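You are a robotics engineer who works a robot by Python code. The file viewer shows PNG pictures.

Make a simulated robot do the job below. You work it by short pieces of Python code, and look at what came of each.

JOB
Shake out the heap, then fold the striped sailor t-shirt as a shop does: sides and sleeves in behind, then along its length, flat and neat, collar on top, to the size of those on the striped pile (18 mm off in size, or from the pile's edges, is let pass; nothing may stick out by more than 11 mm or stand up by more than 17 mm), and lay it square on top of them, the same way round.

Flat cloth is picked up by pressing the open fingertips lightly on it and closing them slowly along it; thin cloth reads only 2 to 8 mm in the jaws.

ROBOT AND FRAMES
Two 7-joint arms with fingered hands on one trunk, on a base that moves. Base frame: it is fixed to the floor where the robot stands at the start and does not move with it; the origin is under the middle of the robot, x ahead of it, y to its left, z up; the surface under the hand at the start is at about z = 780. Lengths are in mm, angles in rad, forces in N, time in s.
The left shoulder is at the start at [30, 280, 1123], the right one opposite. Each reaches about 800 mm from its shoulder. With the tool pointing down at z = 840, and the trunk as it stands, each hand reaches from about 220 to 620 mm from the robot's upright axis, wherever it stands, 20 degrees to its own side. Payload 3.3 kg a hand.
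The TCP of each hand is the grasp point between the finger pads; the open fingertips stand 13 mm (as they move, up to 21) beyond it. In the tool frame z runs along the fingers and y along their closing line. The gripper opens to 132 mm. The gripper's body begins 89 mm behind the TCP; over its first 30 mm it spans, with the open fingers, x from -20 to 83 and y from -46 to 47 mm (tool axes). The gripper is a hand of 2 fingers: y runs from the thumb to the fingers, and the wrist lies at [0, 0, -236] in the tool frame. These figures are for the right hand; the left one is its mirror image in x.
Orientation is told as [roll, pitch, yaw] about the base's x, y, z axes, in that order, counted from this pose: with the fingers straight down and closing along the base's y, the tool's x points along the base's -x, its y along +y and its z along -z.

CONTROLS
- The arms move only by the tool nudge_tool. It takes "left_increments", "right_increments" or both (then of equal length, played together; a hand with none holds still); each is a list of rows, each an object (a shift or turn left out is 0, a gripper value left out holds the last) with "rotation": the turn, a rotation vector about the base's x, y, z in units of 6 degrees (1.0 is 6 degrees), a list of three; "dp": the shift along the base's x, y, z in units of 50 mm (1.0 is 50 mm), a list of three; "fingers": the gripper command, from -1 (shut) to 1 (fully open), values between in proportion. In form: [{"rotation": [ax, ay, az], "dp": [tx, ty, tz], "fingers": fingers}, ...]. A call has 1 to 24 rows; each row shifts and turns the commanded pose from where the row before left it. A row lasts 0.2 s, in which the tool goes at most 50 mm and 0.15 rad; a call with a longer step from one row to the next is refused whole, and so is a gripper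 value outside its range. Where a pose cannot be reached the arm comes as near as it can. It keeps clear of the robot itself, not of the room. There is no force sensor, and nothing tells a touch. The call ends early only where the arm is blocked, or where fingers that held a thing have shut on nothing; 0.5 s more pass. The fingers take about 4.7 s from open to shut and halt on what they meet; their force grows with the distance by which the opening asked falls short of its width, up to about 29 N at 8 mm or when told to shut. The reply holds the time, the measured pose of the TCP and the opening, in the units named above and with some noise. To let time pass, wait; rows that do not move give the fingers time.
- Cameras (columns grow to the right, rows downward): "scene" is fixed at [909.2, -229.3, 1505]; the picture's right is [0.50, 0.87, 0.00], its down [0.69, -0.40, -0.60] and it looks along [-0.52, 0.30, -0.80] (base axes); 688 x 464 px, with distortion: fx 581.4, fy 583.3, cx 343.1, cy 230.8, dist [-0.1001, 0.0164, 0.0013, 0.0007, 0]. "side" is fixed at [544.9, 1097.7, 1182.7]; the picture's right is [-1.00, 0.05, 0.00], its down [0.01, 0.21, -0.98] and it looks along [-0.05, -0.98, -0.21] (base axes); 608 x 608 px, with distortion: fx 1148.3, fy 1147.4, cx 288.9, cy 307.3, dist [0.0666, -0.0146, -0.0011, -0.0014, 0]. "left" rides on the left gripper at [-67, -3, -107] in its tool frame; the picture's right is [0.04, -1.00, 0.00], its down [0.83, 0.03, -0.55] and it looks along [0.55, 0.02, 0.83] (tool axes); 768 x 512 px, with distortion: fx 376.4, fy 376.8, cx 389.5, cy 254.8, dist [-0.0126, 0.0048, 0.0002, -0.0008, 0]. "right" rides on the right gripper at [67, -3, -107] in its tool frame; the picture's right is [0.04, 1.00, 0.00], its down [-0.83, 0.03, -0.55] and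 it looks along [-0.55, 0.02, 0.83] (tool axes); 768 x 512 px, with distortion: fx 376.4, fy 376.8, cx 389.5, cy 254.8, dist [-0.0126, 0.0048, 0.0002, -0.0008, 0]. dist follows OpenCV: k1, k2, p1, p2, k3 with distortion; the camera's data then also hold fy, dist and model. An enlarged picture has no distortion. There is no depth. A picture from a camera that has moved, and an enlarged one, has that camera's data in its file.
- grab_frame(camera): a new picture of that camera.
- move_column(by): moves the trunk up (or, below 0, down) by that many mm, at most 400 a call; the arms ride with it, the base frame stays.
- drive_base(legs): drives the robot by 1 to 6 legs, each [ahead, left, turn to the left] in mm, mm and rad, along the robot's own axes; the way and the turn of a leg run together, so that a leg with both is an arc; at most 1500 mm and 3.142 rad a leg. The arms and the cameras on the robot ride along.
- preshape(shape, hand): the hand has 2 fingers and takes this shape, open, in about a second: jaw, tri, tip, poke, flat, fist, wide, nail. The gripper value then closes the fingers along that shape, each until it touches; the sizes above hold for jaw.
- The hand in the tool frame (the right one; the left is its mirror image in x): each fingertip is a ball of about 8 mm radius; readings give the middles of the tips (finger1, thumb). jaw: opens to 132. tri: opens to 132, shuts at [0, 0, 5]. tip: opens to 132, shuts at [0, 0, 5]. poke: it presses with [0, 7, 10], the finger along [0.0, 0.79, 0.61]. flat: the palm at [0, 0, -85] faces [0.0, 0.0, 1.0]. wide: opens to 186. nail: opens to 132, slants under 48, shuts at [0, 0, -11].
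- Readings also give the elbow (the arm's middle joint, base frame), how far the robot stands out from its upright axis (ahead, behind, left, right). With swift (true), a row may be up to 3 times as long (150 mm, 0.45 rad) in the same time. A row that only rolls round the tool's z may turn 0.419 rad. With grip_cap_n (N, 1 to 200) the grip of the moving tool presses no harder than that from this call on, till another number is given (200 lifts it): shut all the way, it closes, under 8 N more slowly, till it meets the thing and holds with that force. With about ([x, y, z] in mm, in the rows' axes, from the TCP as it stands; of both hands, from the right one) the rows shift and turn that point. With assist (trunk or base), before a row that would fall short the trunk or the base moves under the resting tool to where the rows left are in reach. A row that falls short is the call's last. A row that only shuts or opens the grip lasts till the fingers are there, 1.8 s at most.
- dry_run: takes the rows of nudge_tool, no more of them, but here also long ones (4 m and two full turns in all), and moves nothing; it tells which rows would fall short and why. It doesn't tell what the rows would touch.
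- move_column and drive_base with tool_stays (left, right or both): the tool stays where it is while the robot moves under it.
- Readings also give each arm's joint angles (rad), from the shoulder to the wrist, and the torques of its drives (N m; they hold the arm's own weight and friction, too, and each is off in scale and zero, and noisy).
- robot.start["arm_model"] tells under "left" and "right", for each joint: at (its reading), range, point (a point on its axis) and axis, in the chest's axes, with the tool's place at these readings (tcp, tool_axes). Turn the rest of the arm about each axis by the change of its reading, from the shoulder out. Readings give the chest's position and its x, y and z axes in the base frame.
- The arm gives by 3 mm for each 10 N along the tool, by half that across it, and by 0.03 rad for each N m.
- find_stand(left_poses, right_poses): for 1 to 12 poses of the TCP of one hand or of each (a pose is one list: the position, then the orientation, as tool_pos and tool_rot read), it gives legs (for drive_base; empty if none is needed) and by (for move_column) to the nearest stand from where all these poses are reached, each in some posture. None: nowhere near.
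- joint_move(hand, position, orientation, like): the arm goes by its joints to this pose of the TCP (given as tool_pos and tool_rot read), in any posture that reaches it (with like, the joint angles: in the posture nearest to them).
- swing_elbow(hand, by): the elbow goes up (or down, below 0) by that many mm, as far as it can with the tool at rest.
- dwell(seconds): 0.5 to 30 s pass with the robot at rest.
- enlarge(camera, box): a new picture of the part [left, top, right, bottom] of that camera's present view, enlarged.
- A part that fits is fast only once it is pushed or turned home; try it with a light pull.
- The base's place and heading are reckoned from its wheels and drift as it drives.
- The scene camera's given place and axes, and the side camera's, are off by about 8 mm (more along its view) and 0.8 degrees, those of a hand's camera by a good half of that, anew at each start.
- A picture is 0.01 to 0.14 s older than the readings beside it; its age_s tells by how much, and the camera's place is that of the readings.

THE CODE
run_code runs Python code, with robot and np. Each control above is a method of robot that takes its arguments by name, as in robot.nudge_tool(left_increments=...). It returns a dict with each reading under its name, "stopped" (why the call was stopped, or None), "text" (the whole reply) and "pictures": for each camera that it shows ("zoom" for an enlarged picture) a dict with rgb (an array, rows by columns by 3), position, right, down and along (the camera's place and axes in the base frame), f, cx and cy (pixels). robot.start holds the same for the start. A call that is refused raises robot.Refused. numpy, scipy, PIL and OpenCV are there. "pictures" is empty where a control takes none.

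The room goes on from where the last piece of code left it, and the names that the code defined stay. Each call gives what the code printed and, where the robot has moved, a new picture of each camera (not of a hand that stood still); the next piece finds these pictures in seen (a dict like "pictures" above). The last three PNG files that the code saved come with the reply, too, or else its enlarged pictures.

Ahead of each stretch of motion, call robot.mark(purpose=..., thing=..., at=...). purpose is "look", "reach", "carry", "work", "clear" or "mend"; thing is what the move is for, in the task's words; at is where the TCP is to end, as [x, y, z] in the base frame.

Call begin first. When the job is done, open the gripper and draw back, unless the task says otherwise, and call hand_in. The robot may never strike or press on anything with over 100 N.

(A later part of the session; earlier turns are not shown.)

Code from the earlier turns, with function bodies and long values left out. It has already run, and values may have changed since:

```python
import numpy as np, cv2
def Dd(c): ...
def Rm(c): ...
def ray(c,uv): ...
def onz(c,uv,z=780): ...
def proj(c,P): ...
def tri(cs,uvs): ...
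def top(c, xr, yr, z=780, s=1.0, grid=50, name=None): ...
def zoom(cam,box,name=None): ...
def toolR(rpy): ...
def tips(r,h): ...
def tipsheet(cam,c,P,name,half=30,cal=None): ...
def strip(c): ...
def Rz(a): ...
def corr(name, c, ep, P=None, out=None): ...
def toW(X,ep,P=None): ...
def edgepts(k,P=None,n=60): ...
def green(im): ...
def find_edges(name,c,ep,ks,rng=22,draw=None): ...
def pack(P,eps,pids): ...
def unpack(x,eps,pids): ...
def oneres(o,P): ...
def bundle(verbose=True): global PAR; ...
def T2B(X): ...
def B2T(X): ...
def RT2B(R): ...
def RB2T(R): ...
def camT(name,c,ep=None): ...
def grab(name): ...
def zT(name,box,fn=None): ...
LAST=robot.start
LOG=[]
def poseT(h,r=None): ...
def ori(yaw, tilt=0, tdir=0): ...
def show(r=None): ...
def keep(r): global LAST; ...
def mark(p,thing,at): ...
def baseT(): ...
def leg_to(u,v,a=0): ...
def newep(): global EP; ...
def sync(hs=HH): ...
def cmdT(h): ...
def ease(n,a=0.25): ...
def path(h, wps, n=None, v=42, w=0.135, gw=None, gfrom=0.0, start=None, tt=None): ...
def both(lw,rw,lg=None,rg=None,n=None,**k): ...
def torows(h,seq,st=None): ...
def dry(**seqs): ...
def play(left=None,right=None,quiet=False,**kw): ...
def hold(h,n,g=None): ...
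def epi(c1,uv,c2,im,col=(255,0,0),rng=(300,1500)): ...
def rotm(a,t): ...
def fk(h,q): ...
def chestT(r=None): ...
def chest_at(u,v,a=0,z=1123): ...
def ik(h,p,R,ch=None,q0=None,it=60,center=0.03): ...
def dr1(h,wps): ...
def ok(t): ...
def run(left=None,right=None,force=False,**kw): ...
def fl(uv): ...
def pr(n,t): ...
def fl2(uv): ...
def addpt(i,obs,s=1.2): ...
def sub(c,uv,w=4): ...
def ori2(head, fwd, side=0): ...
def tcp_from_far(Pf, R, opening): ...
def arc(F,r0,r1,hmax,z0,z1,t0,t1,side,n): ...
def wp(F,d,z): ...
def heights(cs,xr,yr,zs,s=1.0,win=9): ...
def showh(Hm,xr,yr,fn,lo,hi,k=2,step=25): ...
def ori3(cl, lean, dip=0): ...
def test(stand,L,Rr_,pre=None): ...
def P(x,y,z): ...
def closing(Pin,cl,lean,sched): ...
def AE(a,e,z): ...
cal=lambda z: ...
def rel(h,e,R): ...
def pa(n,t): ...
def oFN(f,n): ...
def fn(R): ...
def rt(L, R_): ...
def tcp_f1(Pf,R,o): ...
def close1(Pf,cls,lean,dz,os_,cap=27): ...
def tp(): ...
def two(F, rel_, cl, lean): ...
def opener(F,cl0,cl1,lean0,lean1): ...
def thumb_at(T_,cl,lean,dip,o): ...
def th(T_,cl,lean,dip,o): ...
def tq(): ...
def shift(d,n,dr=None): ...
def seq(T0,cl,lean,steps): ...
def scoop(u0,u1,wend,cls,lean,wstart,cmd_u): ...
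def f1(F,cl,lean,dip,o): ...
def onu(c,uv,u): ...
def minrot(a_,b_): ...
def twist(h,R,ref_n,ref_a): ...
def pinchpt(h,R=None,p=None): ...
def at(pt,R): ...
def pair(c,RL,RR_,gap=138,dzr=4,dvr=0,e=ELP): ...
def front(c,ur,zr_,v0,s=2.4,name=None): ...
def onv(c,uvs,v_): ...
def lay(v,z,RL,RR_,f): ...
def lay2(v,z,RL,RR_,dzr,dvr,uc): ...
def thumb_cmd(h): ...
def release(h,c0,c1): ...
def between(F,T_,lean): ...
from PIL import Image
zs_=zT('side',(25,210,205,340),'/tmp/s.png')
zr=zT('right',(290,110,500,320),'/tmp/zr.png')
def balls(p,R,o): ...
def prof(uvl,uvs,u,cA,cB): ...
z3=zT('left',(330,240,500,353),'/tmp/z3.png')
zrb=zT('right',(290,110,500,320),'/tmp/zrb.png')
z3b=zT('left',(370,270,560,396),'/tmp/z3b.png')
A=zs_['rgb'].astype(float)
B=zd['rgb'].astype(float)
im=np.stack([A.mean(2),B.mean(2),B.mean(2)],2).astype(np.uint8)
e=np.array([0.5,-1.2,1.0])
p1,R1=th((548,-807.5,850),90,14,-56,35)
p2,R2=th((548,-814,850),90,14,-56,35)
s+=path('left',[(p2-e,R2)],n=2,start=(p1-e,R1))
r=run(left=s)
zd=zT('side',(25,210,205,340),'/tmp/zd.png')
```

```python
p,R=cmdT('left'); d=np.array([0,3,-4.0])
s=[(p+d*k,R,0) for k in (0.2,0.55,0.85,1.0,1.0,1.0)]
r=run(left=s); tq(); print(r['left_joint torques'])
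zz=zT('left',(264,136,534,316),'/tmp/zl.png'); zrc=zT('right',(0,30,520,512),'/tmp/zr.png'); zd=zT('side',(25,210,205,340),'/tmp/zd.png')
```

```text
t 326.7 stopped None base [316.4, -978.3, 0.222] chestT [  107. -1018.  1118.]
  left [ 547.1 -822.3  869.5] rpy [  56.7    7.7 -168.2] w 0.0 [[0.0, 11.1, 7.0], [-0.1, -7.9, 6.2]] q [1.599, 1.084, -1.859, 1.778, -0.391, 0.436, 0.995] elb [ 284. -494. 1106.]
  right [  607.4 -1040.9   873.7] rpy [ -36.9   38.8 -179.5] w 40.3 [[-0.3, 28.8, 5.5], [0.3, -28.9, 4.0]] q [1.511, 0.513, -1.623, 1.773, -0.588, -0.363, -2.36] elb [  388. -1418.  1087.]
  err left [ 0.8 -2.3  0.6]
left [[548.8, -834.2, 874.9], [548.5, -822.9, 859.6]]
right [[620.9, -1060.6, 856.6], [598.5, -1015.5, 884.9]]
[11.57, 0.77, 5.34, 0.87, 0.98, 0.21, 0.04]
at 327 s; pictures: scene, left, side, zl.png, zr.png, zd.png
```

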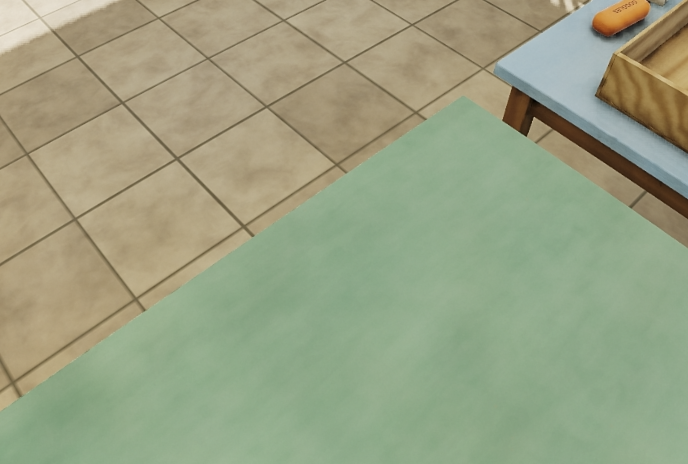

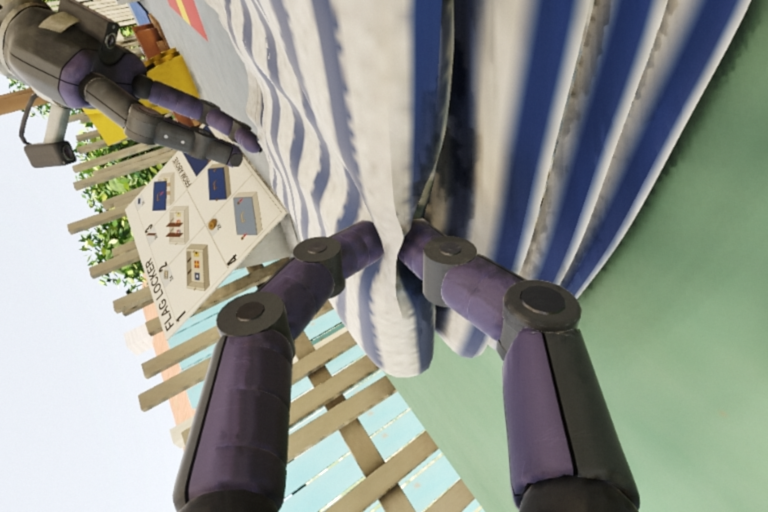

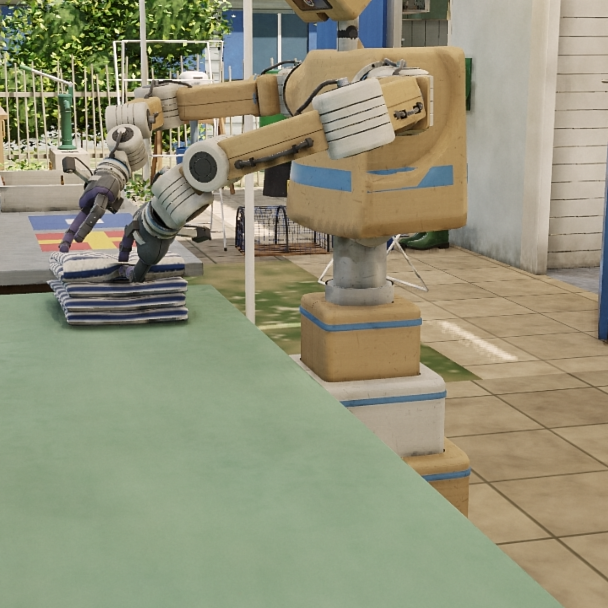

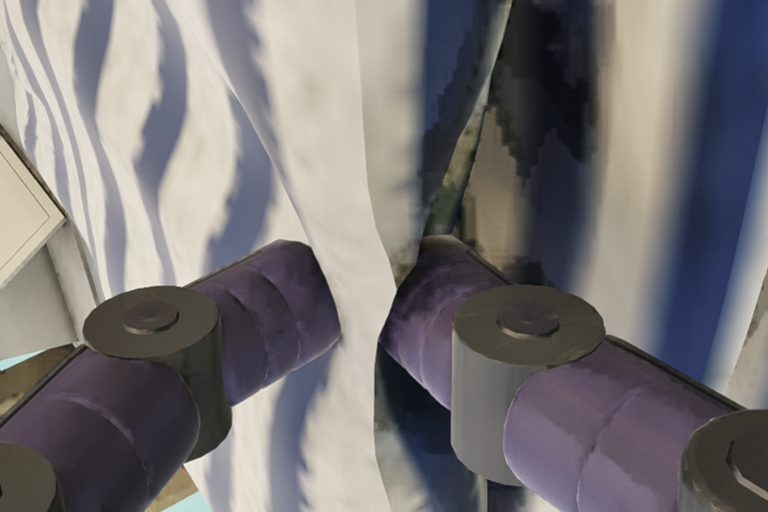

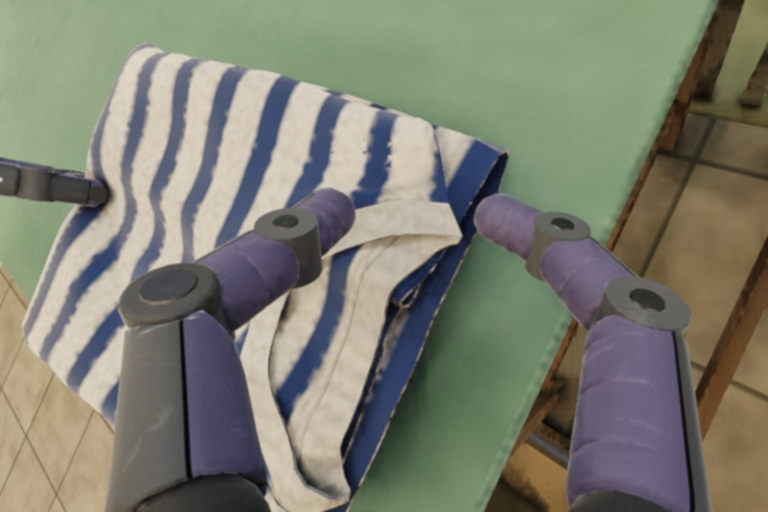

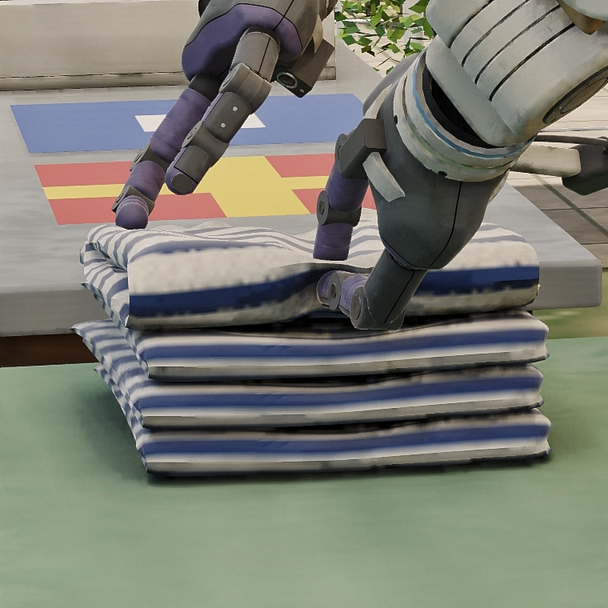

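```python
p,R=cmdT('left'); q=p+[-1,17,10]
mark('mend','the striped sailor t-shirt: draw it square on the pile',q)
r=run(left=path('left',[(q,R)],n=6)); tq()
zz=zT('left',(234,106,564,386),'/tmp/zl.png'); zrc=zT('right',(290,110,500,320),'/tmp/zr.png'); zd=zT('side',(25,210,205,340),'/tmp/zd.png')
```

```text
t 328.2 stopped None base [316.4, -978.3, 0.222] chestT [  107. -1018.  1118.]
  left [ 545.8 -805.2  879.3] rpy [  56.7    7.7 -168.2] w 0.0 [[0.2, 9.0, 5.9], [-0.1, -7.0, 6.4]] q [1.627, 1.126, -1.852, 1.772, -0.428, 0.485, 0.979] elb [ 274. -488. 1111.]
  right [  607.3 -1040.8   873.7] rpy [ -36.9   38.8 -179.5] w 40.3 [[-0.3, 28.8, 5.5], [0.3, -28.9, 4.0]] q [1.511, 0.513, -1.623, 1.773, -0.588, -0.363, -2.361] elb [  388. -1418.  1087.]
  err left [ 0.5 -2.1  0.4]
left [[547.4, -814.9, 883.6], [547.2, -806.4, 870.0]]
right [[620.8, -1060.4, 856.6], [598.5, -1015.4, 884.9]]
at 328 s; pictures: scene, left, side, zl.png, zr.png, zd.png
```

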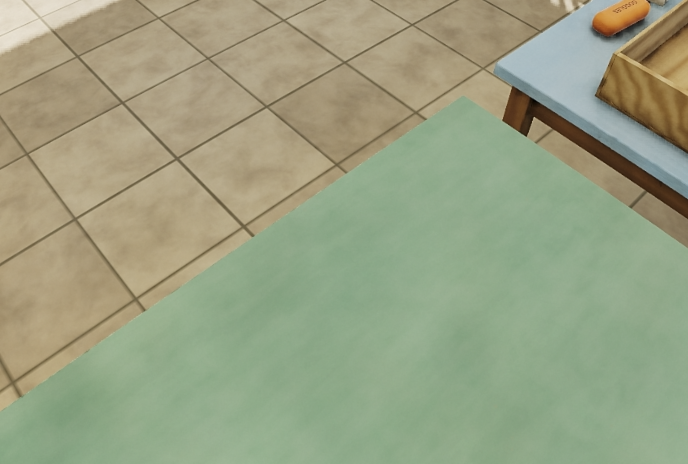

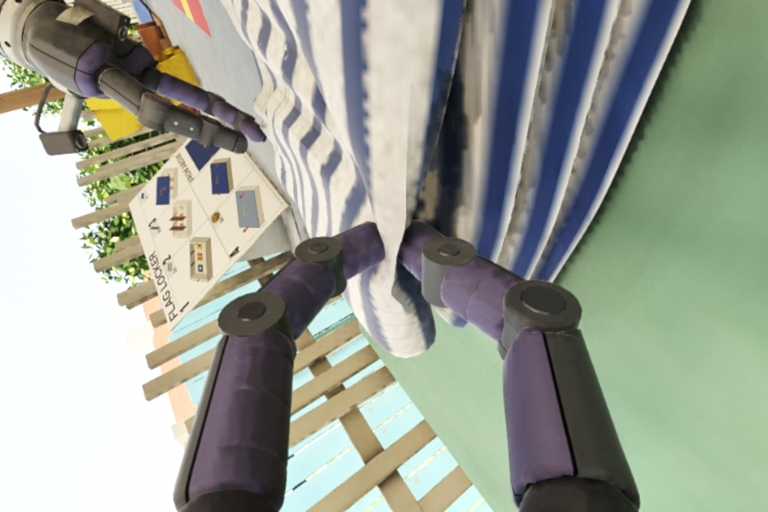

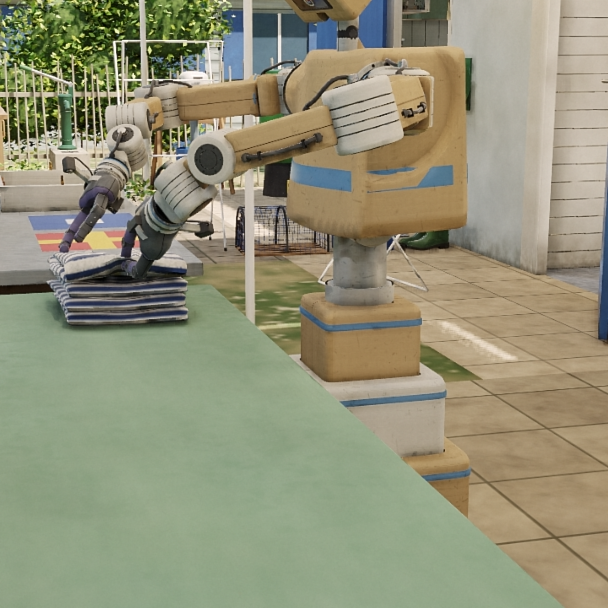

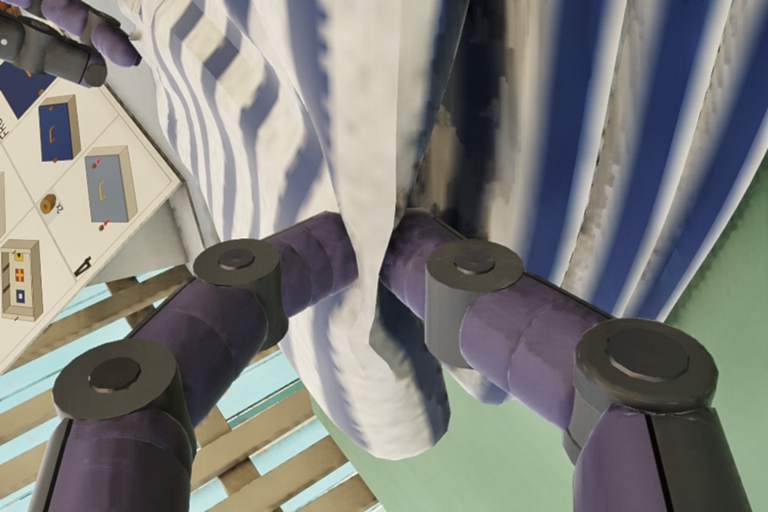

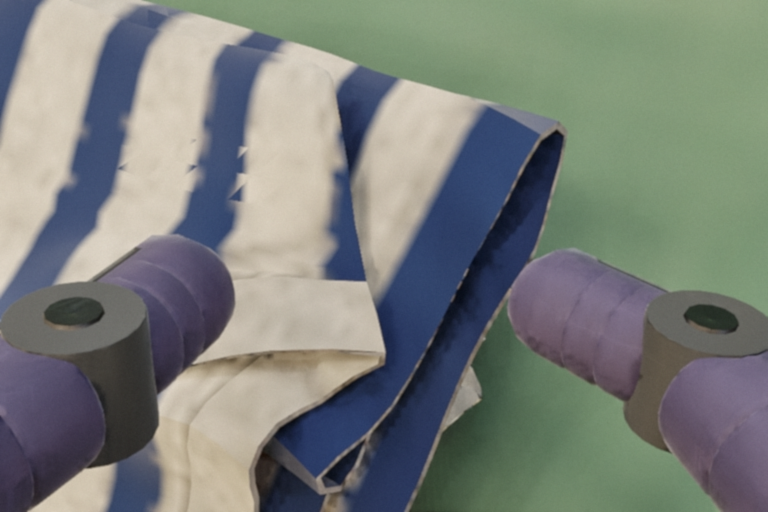

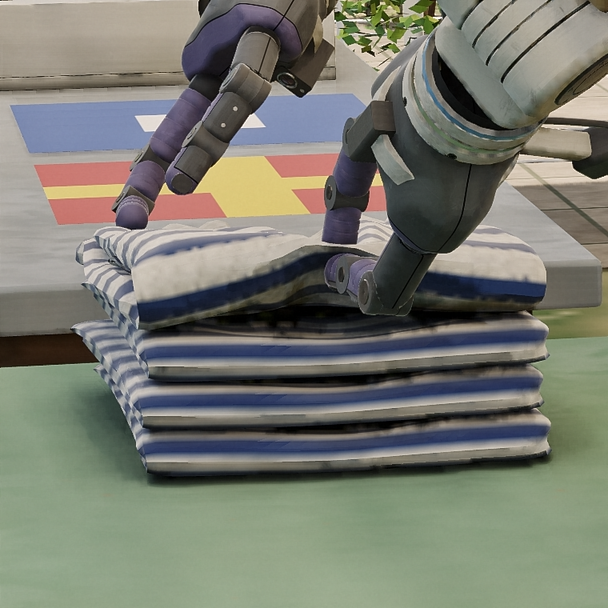

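```python
print('far tip',onz(zrc,[(384,358)],854).round(1),'hem corner',onz(zrc,[(566,128)],846).round(1),'shoulder',onz(zrc,[(330,72)],854).round(1),'hem mid',onz(zrc,[(407,510)],842).round(1))
print('before hem mid',onz(zrb,[(433,510)],842).round(1))
cr_=grab('right'); Image.fromarray(cr_['rgb']).save('/tmp/r.png')
im=top(cr_,(430,680),(-1080,-770),z=852,s=3.0,grid=25,name='/tmp/t.png')
```

```text
far tip [[  601.6 -1035.9   854. ]] hem corner [[  648.  -1044.7   846. ]] shoulder [[  643.9 -1002.1   854. ]] hem mid [[  580.  -1045.4   842. ]]
before hem mid [[  582.  -1049.6   842. ]]
at 328 s; pictures: r.png, t.png
```

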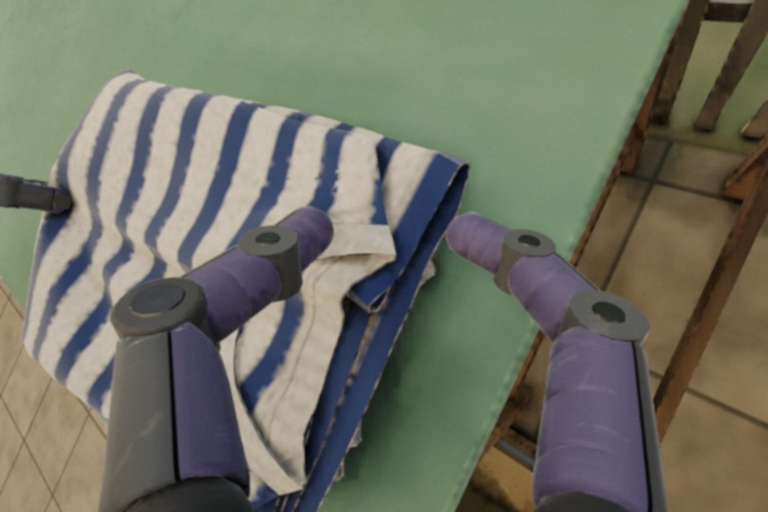

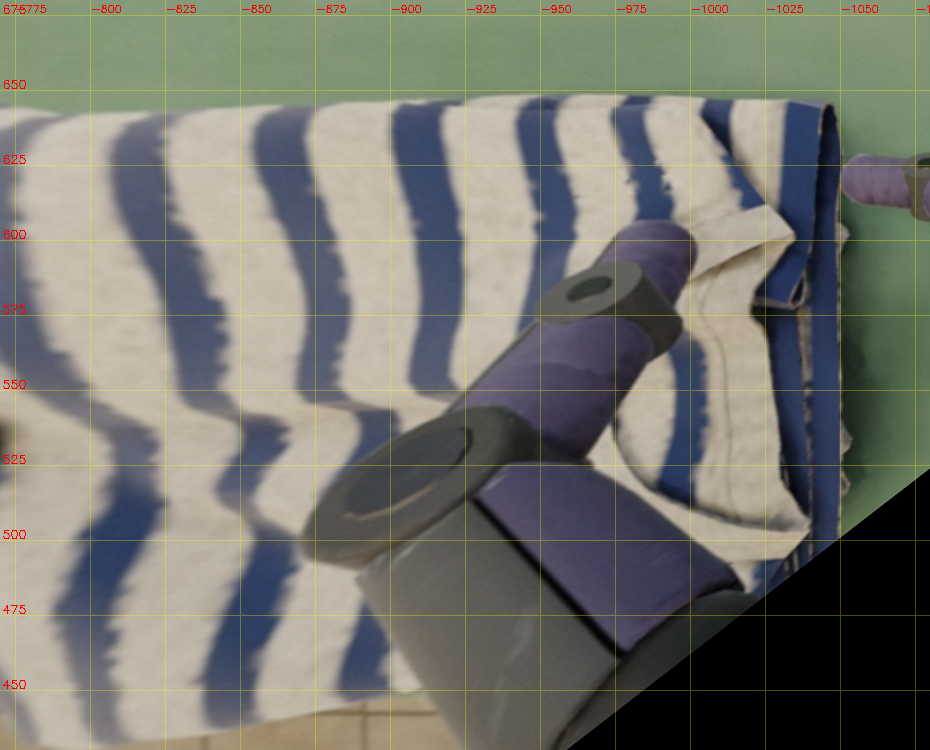

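```python
p,R=cmdT('left'); q=p+[1,15,1]
mark('mend','the striped sailor t-shirt: draw it square on the pile',q)
r=run(left=path('left',[(q,R)],n=5)); tq()
zrc=zT('right',(290,110,500,320),'/tmp/zr.png'); zd=zT('side',(25,210,205,340),'/tmp/zd.png')
cr_=grab('right'); im=top(cr_,(430,680),(-1080,-770),z=846,s=3.0,grid=25,name='/tmp/t.png')
```

```text
t 329.7 stopped None base [316.4, -978.3, 0.222] chestT [  107. -1018.  1118.]
  left [ 547.2 -789.9  879.8] rpy [  56.7    7.7 -168.2] w 0.0 [[0.2, 9.0, 5.9], [-0.1, -7.0, 6.4]] q [1.634, 1.145, -1.854, 1.74, -0.445, 0.531, 0.951] elb [ 270. -485. 1112.]
  right [  607.3 -1040.8   873.7] rpy [ -36.9   38.8 -179.5] w 40.3 [[-0.3, 28.8, 5.5], [0.3, -28.9, 4.0]] q [1.511, 0.515, -1.623, 1.773, -0.588, -0.363, -2.361] elb [  388. -1418.  1087.]
  err left [ 0.9 -1.8 -0.1]
left [[548.8, -799.6, 884.1], [548.6, -791.1, 870.5]]
right [[620.8, -1060.4, 856.6], [598.5, -1015.4, 884.9]]
at 330 s; pictures: scene, left, side, zr.png, zd.png, t.png
```

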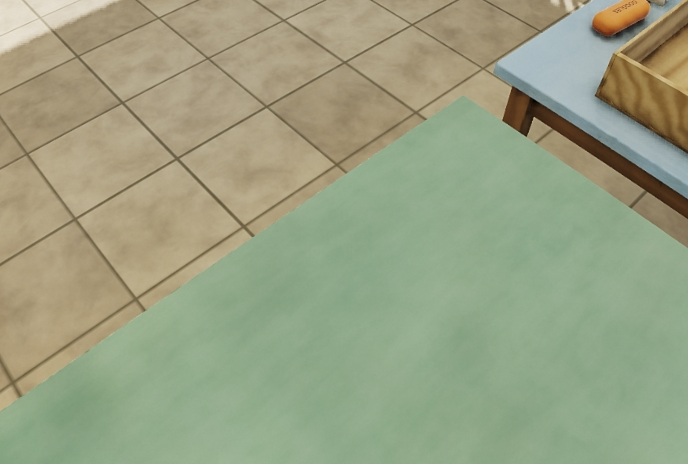

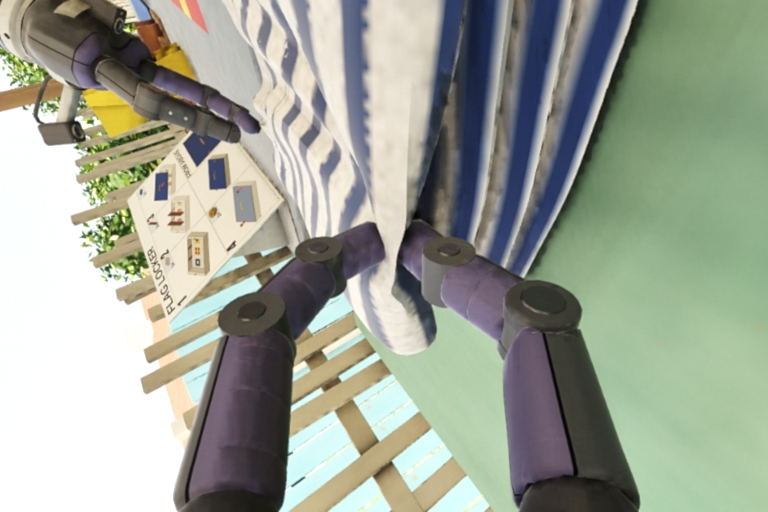

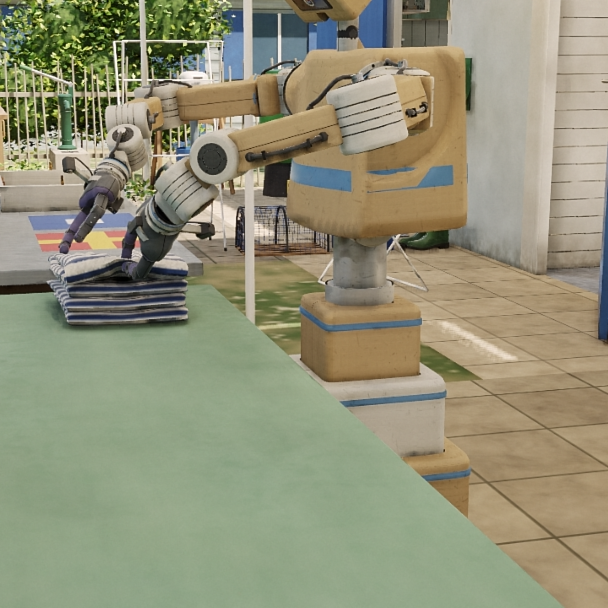

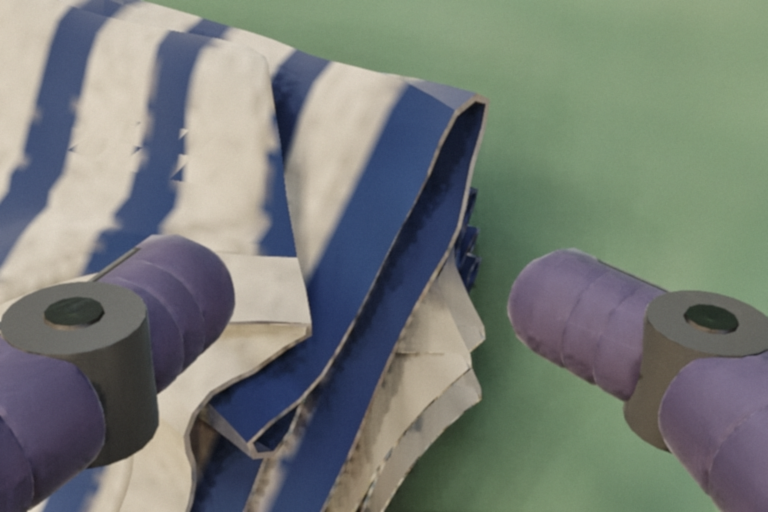

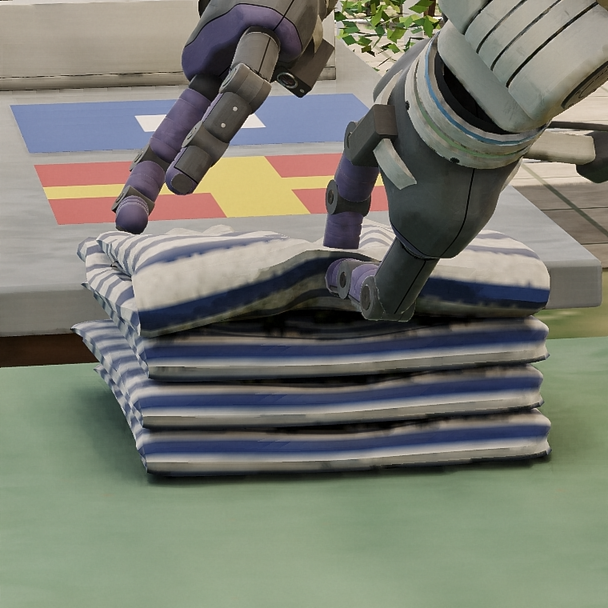

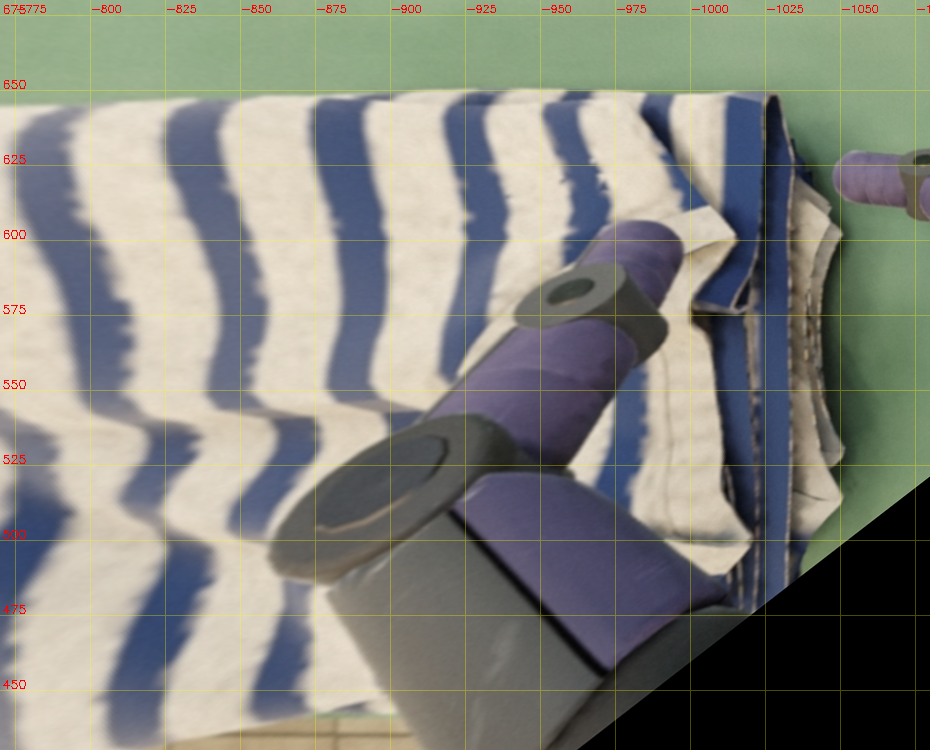

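```python
p,R=cmdT('left'); q=p+[0,-2,-13]
s=path('left',[(q,R)],n=4)
s+=[(q+[0,0.6*k,0.2*k],R,36) for k in range(1,8)]
mark('clear','the striped sailor t-shirt: let go of its fold end',q)
r=run(left=s); tq()
ph,Rh=th((476,-992,890),72,26,-14,36)
p,R=cmdT('left')
w=[(p+[0,16,22],R),(np.array([540,-790,935.]),ori3(87,16,-48)),(np.array([505,-900,945.]),ori3(80,22,-30)),(ph,Rh)]
s=path('left',w,v=36)
for p_,R_,g in s:
    F,T_=balls(p_,R_,37); print(F.round(0),T_.round(0))
print(dry(left=s))
zd=zT('side',(25,210,205,340),'/tmp/zd.png')
```

```text
t 332.7 stopped None base [316.4, -978.3, 0.222] chestT [  107. -1018.  1118.]
  left [ 546.5 -787.9  868.6] rpy [  56.7    7.7 -168.2] w 37.7 [[-0.1, 26.4, 4.8], [-0.3, -27.1, 4.5]] q [1.602, 1.141, -1.857, 1.723, -0.428, 0.532, 0.93] elb [ 270. -486. 1107.]
  right [  607.3 -1040.9   873.7] rpy [ -36.9   38.8 -179.5] w 40.3 [[-0.3, 28.8, 5.5], [0.3, -28.9, 4.0]] q [1.511, 0.515, -1.623, 1.773, -0.588, -0.361, -2.361] elb [  388. -1418.  1087.]
  err left [ 0.2 -2.   0.3]
left [[547.7, -806.5, 887.8], [547.3, -776.4, 843.7]]
right [[620.8, -1060.5, 856.6], [598.5, -1015.5, 884.9]]
[ 547. -795.  897.] [ 547. -765.  853.]
[ 547. -790.  918.] [ 547. -759.  875.]
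[ 541. -808.  950.] [ 543. -774.  910.]
[ 532. -835.  954.] [ 536. -797.  918.]
[ 520. -872.  956.] [ 526. -831.  923.]
[ 507. -911.  955.] [ 515. -867.  927.]
[ 495. -945.  952.] [ 505. -899.  927.]
[ 484. -977.  941.] [ 495. -930.  920.]
[  472. -1009.   924.] [ 486. -961.  907.]
[  464. -1030.   910.] [ 479. -982.  896.]
[  460. -1040.   903.] [ 476. -992.  890.]
every row is in reach
left fingertips at the last pose, as now bent (base frame): [[679.0, -919.0, 903.0], [683.0, -866.0, 891.0]]
at 333 s; pictures: scene, left, side, zd.png
```

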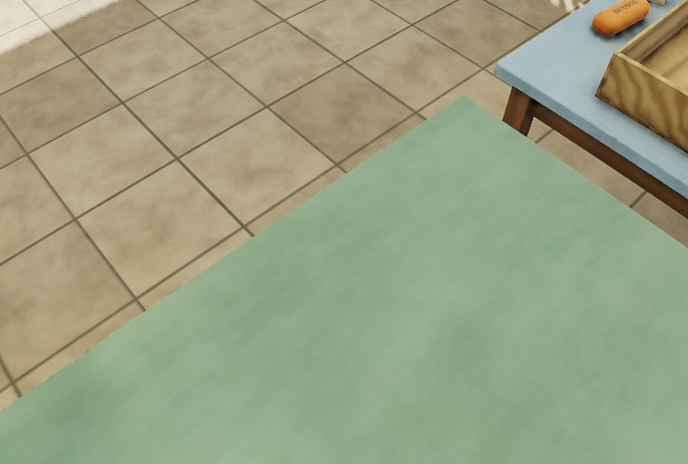

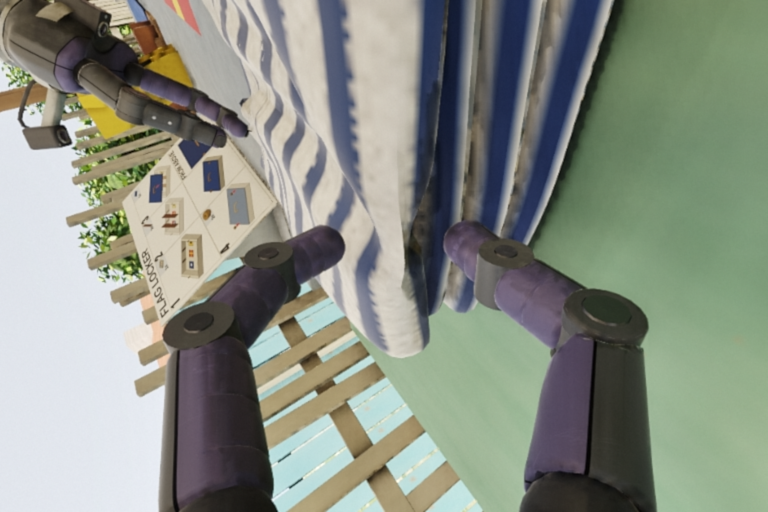

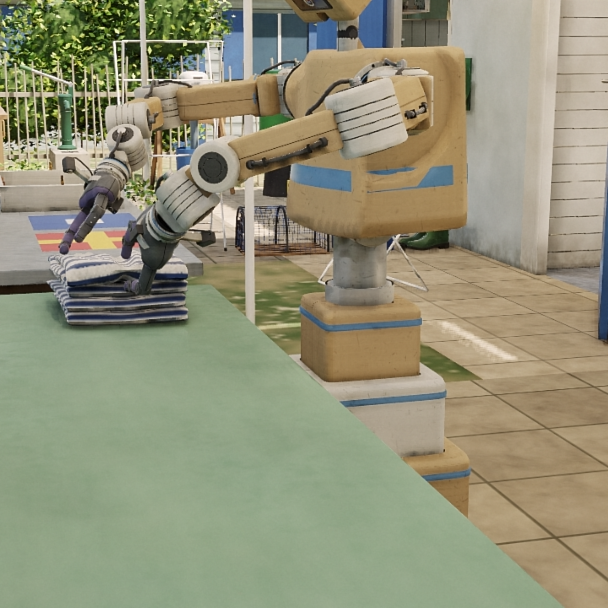

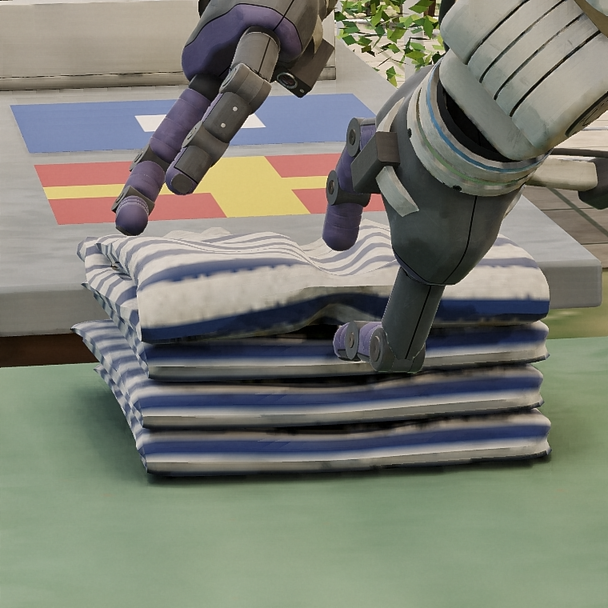

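```python
n=len(s)
pr,Rr2=th((632,-985,886),112,38,-14,40)
sr=path('right',[(cmdT('right')[0]+[6,4,16],ori3(115,43,14)),(pr,Rr2)],n=n)
for p_,R_,g in sr:
    F,T_=balls(p_,R_,41); print(F.round(0),T_.round(0))
tl=path('left',[th((474,-1000,856),72,26,-14,36),th((474,-1020,856),72,26,-14,36)],n=6,start=s[-1][:2])
tr=path('right',[th((636,-988,856),112,38,-14,40),th((636,-1024,856),112,38,-14,40)],n=6,start=sr[-1][:2])
t=dry(left=s+tl,right=sr+tr); print(t)
if ok(t):
    mark('mend','the striped sailor t-shirt: thumbs to its shoulders',ph)
    r=run(left=s,right=sr); tq()
    cl_=grab('left'); cr_=grab('right'); zd=zT('side',(25,210,205,340),'/tmp/zd.png')
```

```text
[  621. -1061.   860.] [  599. -1015.   886.]
[  622. -1061.   866.] [  600. -1014.   889.]
[  625. -1061.   874.] [  602. -1012.   892.]
[  627. -1060.   880.] [  604. -1010.   893.]
[  630. -1058.   884.] [  607. -1007.   893.]
[  634. -1056.   887.] [  611. -1004.   892.]
[  638. -1052.   891.] [  615. -1000.   891.]
[  642. -1048.   894.] [ 620. -995.  890.]
[  647. -1042.   897.] [ 626. -990.  888.]
[  651. -1038.   899.] [ 630. -986.  887.]
[  653. -1036.   900.] [ 632. -985.  886.]
every row is in reach
left fingertips at the last pose, as now bent (base frame): [[684.0, -946.0, 869.0], [688.0, -894.0, 857.0]]
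right fingertips at the last pose, as now bent (base frame): [[878.0, -907.0, 869.0], [846.0, -862.0, 857.0]]
t 335.4 stopped None base [316.4, -978.3, 0.222] chestT [  107. -1018.  1117.]
  left [  467.2 -1017.4   900.5] rpy [ 15.5  25.1 168.8] w 37.7 [[-0.1, 26.0, 5.1], [-0.3, -27.1, 4.5]] q [2.058, 0.134, -1.805, 2.082, -1.019, -0.187, 1.705] elb [ 392. -728. 1234.]
  right [  639.7 -1010.4   896.1] rpy [  17.4   36.5 -147.2] w 40.3 [[-0.3, 28.8, 5.5], [0.3, -28.9, 4.0]] q [1.831, -0.18, -1.772, 1.239, -1.243, -0.41, -2.208] elb [  399. -1221.  1170.]
  err left [ 0.7 -3.2 -0.2]
  err right [ 0.7  0.1 -0.5]
left [[461.1, -1043.2, 902.3], [476.6, -993.9, 889.9]]
right [[653.6, -1036.1, 898.6], [631.8, -984.1, 886.3]]
at 335 s; pictures: scene, right, left, side, zd.png
```

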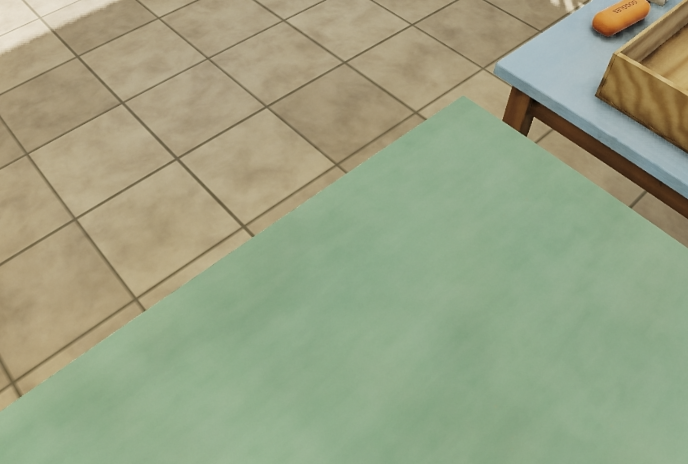

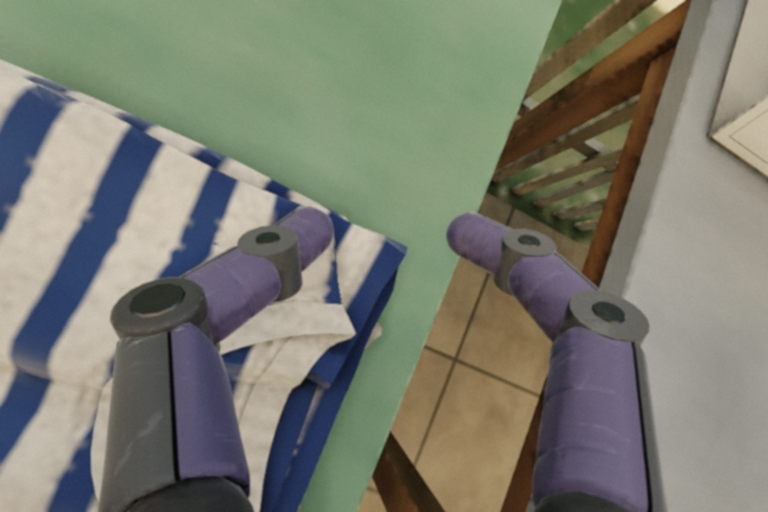

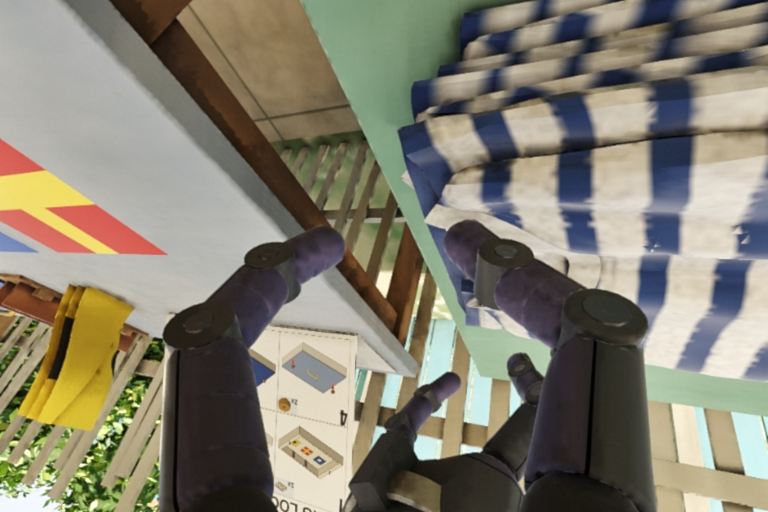

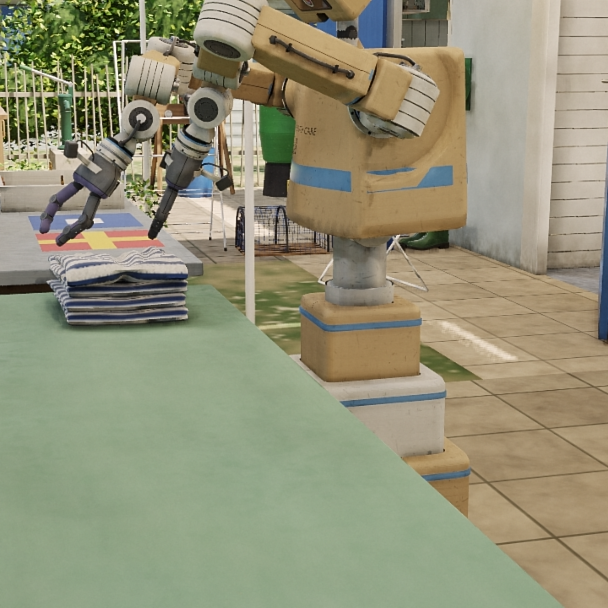

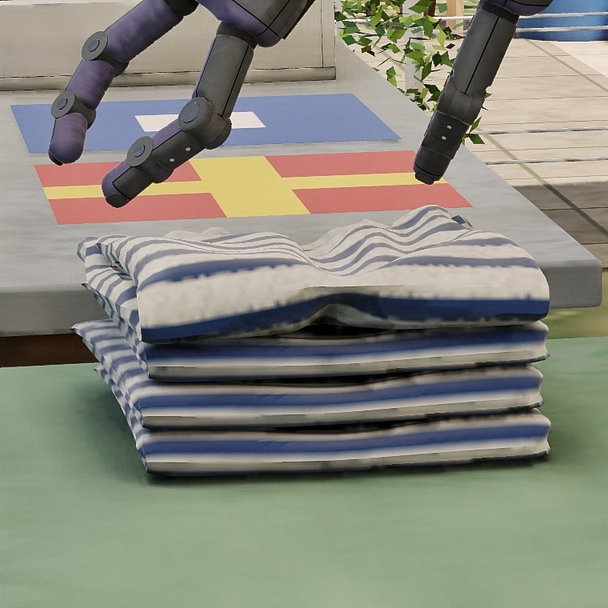

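```python
zl=zT('left',(380,70,620,260),'/tmp/zl.png'); zr=zT('right',(230,170,440,400),'/tmp/zr.png'); z7=zT('side',(40,240,200,300),'/tmp/z7.png')
print(np.round(zl['position'],1),np.round(zr['position'],1))
```

```text
[ 361.5 -966.4  968.7] [ 612.8 -986.5 1018.7]
at 335 s; pictures: zl.png, zr.png, z7.png
```

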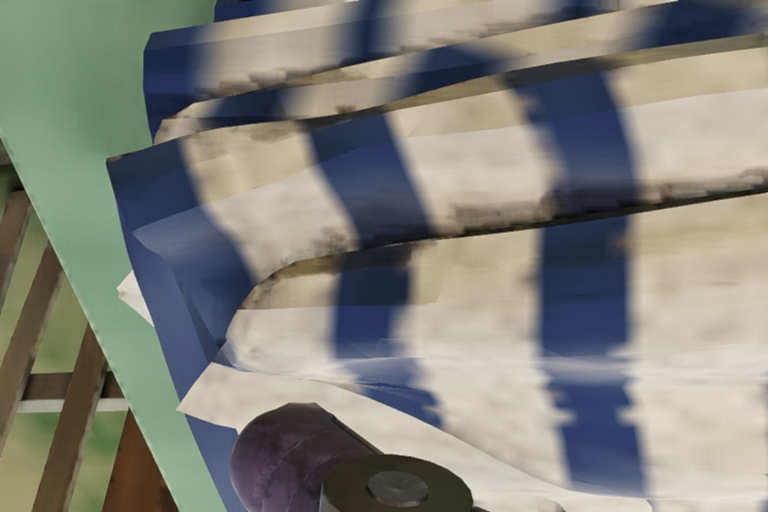

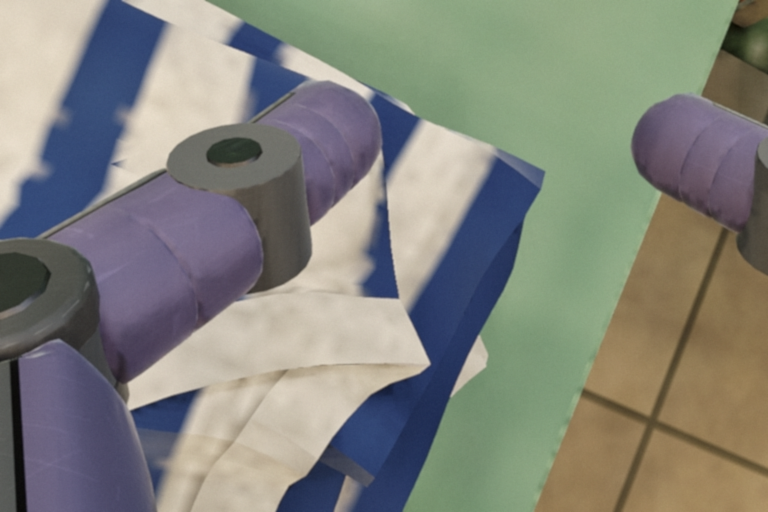

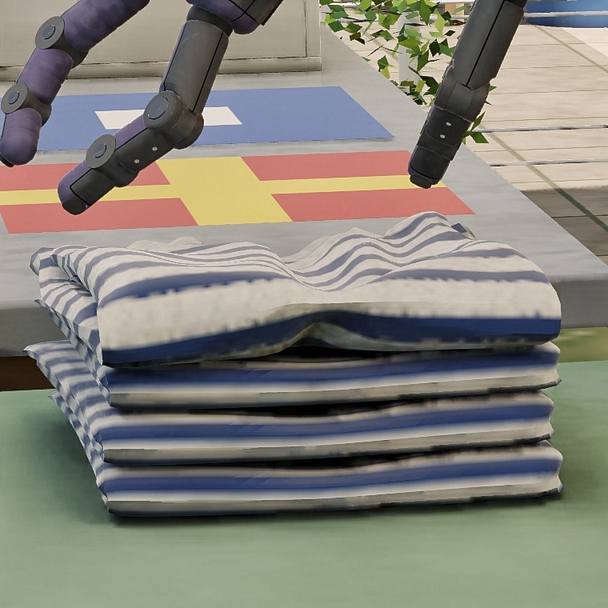

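```python
pa('far tip',tri([zrc,zr],[(311,333),(429,365)]))
pa('far rib base',tri([zrc,zr],[(297,258),(398,299)]))
pa('far hem corner',tri([zrc,zr],[(486,102),(543,172)]))
pa('far seam/blue',tri([zrc,zr],[(278,150),(384,195)]))
pa('sled tip',tri([zrc,zr],[(484,338),(487,362)]))
for z in (854,858): print(z,'far shoulder',onz(zrc,[(266,58),(245,45),(272,100)],z).round(1).tolist())
for z in (852,856,860,864,868):
    print(z,'near tip, base, sh1, sh2, sh3',onz(zl,[(178,408),(212,363),(226,340),(262,285),(330,256)],z).round(0)[:,:2].tolist())
for z in (840,843,846,850): print(z,'hem',onz(zl,[(107,160),(135,232),(500,78)],z).round(0)[:,:2].tolist(),'chest edge',onz(zl,[(440,238),(760,194)],z+8).round(0)[:,:2].tolist())
print('sled corner',onz(zl,[(150,35),(155,140)],826).round(0).tolist(),onz(zl,[(155,140)],836).round(0).tolist(),'sled tip',onz(zl,[(117,290)],836).round(0))
for v in (-900,-950,-1000): print(v,'side ridge',onv(z7,[(430,212),(460,225),(355,228),(245,241),(285,255),(185,237)],v).round(0)[:,[0,2]].tolist())
```

```text
far tip                [  601.6 -1022.1   855.1] a -1070.4 e 510.3 [1.3 1.3]
far rib base           [  611.6 -1011.6   852.9] a -1060.7 e 521.2 [0.5 0.5]
far hem corner         [  648.7 -1029.9   847.3] a -1082.2 e 556.5 [0.4 0.4]
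far seam/blue          [  628.3 -1000.2   855.8] a -1050.9 e 538.8 [1. 1.]
sled tip               [  609.6 -1040.1   830.6] a -1088.9 e 516.7 [2.6 2.6]
854 far shoulder [[643.1, -987.2, 854.0], [644.4, -981.1, 854.0], [636.0, -992.6, 854.0]]
858 far shoulder [[641.9, -990.8, 858.0], [643.1, -984.9, 858.0], [635.0, -996.1, 858.0]]
852 near tip, base, sh1, sh2, sh3 [[512.0, -1030.0], [499.0, -1020.0], [493.0, -1016.0], [480.0, -1007.0], [475.0, -995.0]]
856 near tip, base, sh1, sh2, sh3 [[507.0, -1028.0], [494.0, -1018.0], [489.0, -1014.0], [476.0, -1005.0], [471.0, -994.0]]
860 near tip, base, sh1, sh2, sh3 [[502.0, -1026.0], [490.0, -1016.0], [484.0, -1012.0], [472.0, -1004.0], [467.0, -993.0]]
864 near tip, base, sh1, sh2, sh3 [[497.0, -1023.0], [485.0, -1014.0], [480.0, -1011.0], [468.0, -1002.0], [463.0, -992.0]]
868 near tip, base, sh1, sh2, sh3 [[492.0, -1021.0], [480.0, -1012.0], [475.0, -1009.0], [464.0, -1001.0], [459.0, -991.0]]
840 hem [[461.0, -1030.0], [477.0, -1030.0], [456.0, -970.0]] chest edge [[477.0, -979.0], [474.0, -938.0]]
843 hem [[459.0, -1029.0], [474.0, -1029.0], [454.0, -970.0]] chest edge [[474.0, -979.0], [471.0, -939.0]]
846 hem [[456.0, -1027.0], [472.0, -1027.0], [452.0, -970.0]] chest edge [[471.0, -978.0], [469.0, -940.0]]
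850 hem [[453.0, -1025.0], [468.0, -1025.0], [449.0, -970.0]] chest edge [[467.0, -978.0], [465.0, -941.0]]
sled corner [[449.0, -1022.0, 826.0], [469.0, -1027.0, 826.0]] [[461.0, -1023.0, 836.0]] sled tip [[  495. -1041.   836.]]
-900 side ridge [[493.0, 882.0], [480.0, 876.0], [525.0, 877.0], [571.0, 873.0], [555.0, 867.0], [596.0, 876.0]]
-950 side ridge [[485.0, 874.0], [472.0, 868.0], [518.0, 869.0], [566.0, 865.0], [549.0, 858.0], [591.0, 868.0]]
-1000 side ridge [[478.0, 866.0], [464.0, 860.0], [511.0, 860.0], [560.0, 857.0], [543.0, 850.0], [587.0, 860.0]]
at 335 s; pictures: none, as the robot has not moved
```

```python
def thumb(h): return B2T(tips(LAST,h)[1])
def to_thumb(h,X): return cmdT(h)[0]+np.array(X,float)-thumb(h)
print(LAST['left_joint torques'],LAST['right_joint torques'])
L0=to_thumb('left',(477,-1000,858)); R0_=to_thumb('right',(633,-989,857))
sl=path('left',[(L0+[0,0,10],None),(L0,None)],n=6); sr=path('right',[(R0_+[0,0,10],None),(R0_,None)],n=6)
sl+=path('left',[(L0+[-6,-9,-0.5],None)],n=5,start=sl[-1][:2]); sr+=path('right',[(R0_+[3,-14,-0.5],None)],n=5,start=sr[-1][:2])
mark('work','the striped sailor t-shirt: draw the shoulders forward over the hem',sr[-1][0])
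r=run(left=sl,right=sr); tq(); print(r['left_joint torques'],r['right_joint torques'])
zl=zT('left',(340,90,620,320),'/tmp/zl.png'); zr=zT('right',(200,150,440,420),'/tmp/zr.png'); z7=zT('side',(40,240,200,300),'/tmp/z7.png')
```

```text
[11.98, 1.85, 4.23, -0.83, 0.1, -0.52, 0.02] [14.12, 1.79, 4.68, -1.49, 0.23, -0.44, -0.03]
t 338.8 stopped None base [316.4, -978.3, 0.222] chestT [  107. -1018.  1118.]
  left [  461.3 -1031.    867.9] rpy [ 15.5  25.2 168.7] w 37.4 [[-0.1, 26.0, 5.1], [-0.3, -27.1, 4.5]] q [1.972, 0.065, -1.845, 2.049, -1.007, -0.284, 1.709] elb [ 400. -747. 1211.]
  right [  643.7 -1029.6   866.7] rpy [  17.2   36.5 -147.3] w 39.6 [[-0.3, 28.8, 5.5], [0.2, -27.7, 3.6]] q [1.773, -0.117, -1.82, 1.299, -1.18, -0.464, -2.217] elb [  406. -1239.  1154.]
  err left [ 0.4 -1.6 -0.4]
  err right [ 0.6 -0.2 -0.1]
left [[455.2, -1056.7, 869.7], [470.8, -1007.5, 857.3]]
right [[657.6, -1055.3, 869.1], [636.0, -1004.4, 857.5]]
[11.38, 2.09, 4.1, -0.22, 0.27, -0.29, 0.03] [13.66, 1.48, 4.59, -1.28, 0.09, -0.36, -0.05]
at 339 s; pictures: scene, right, left, side, zl.png, zr.png, z7.png
```

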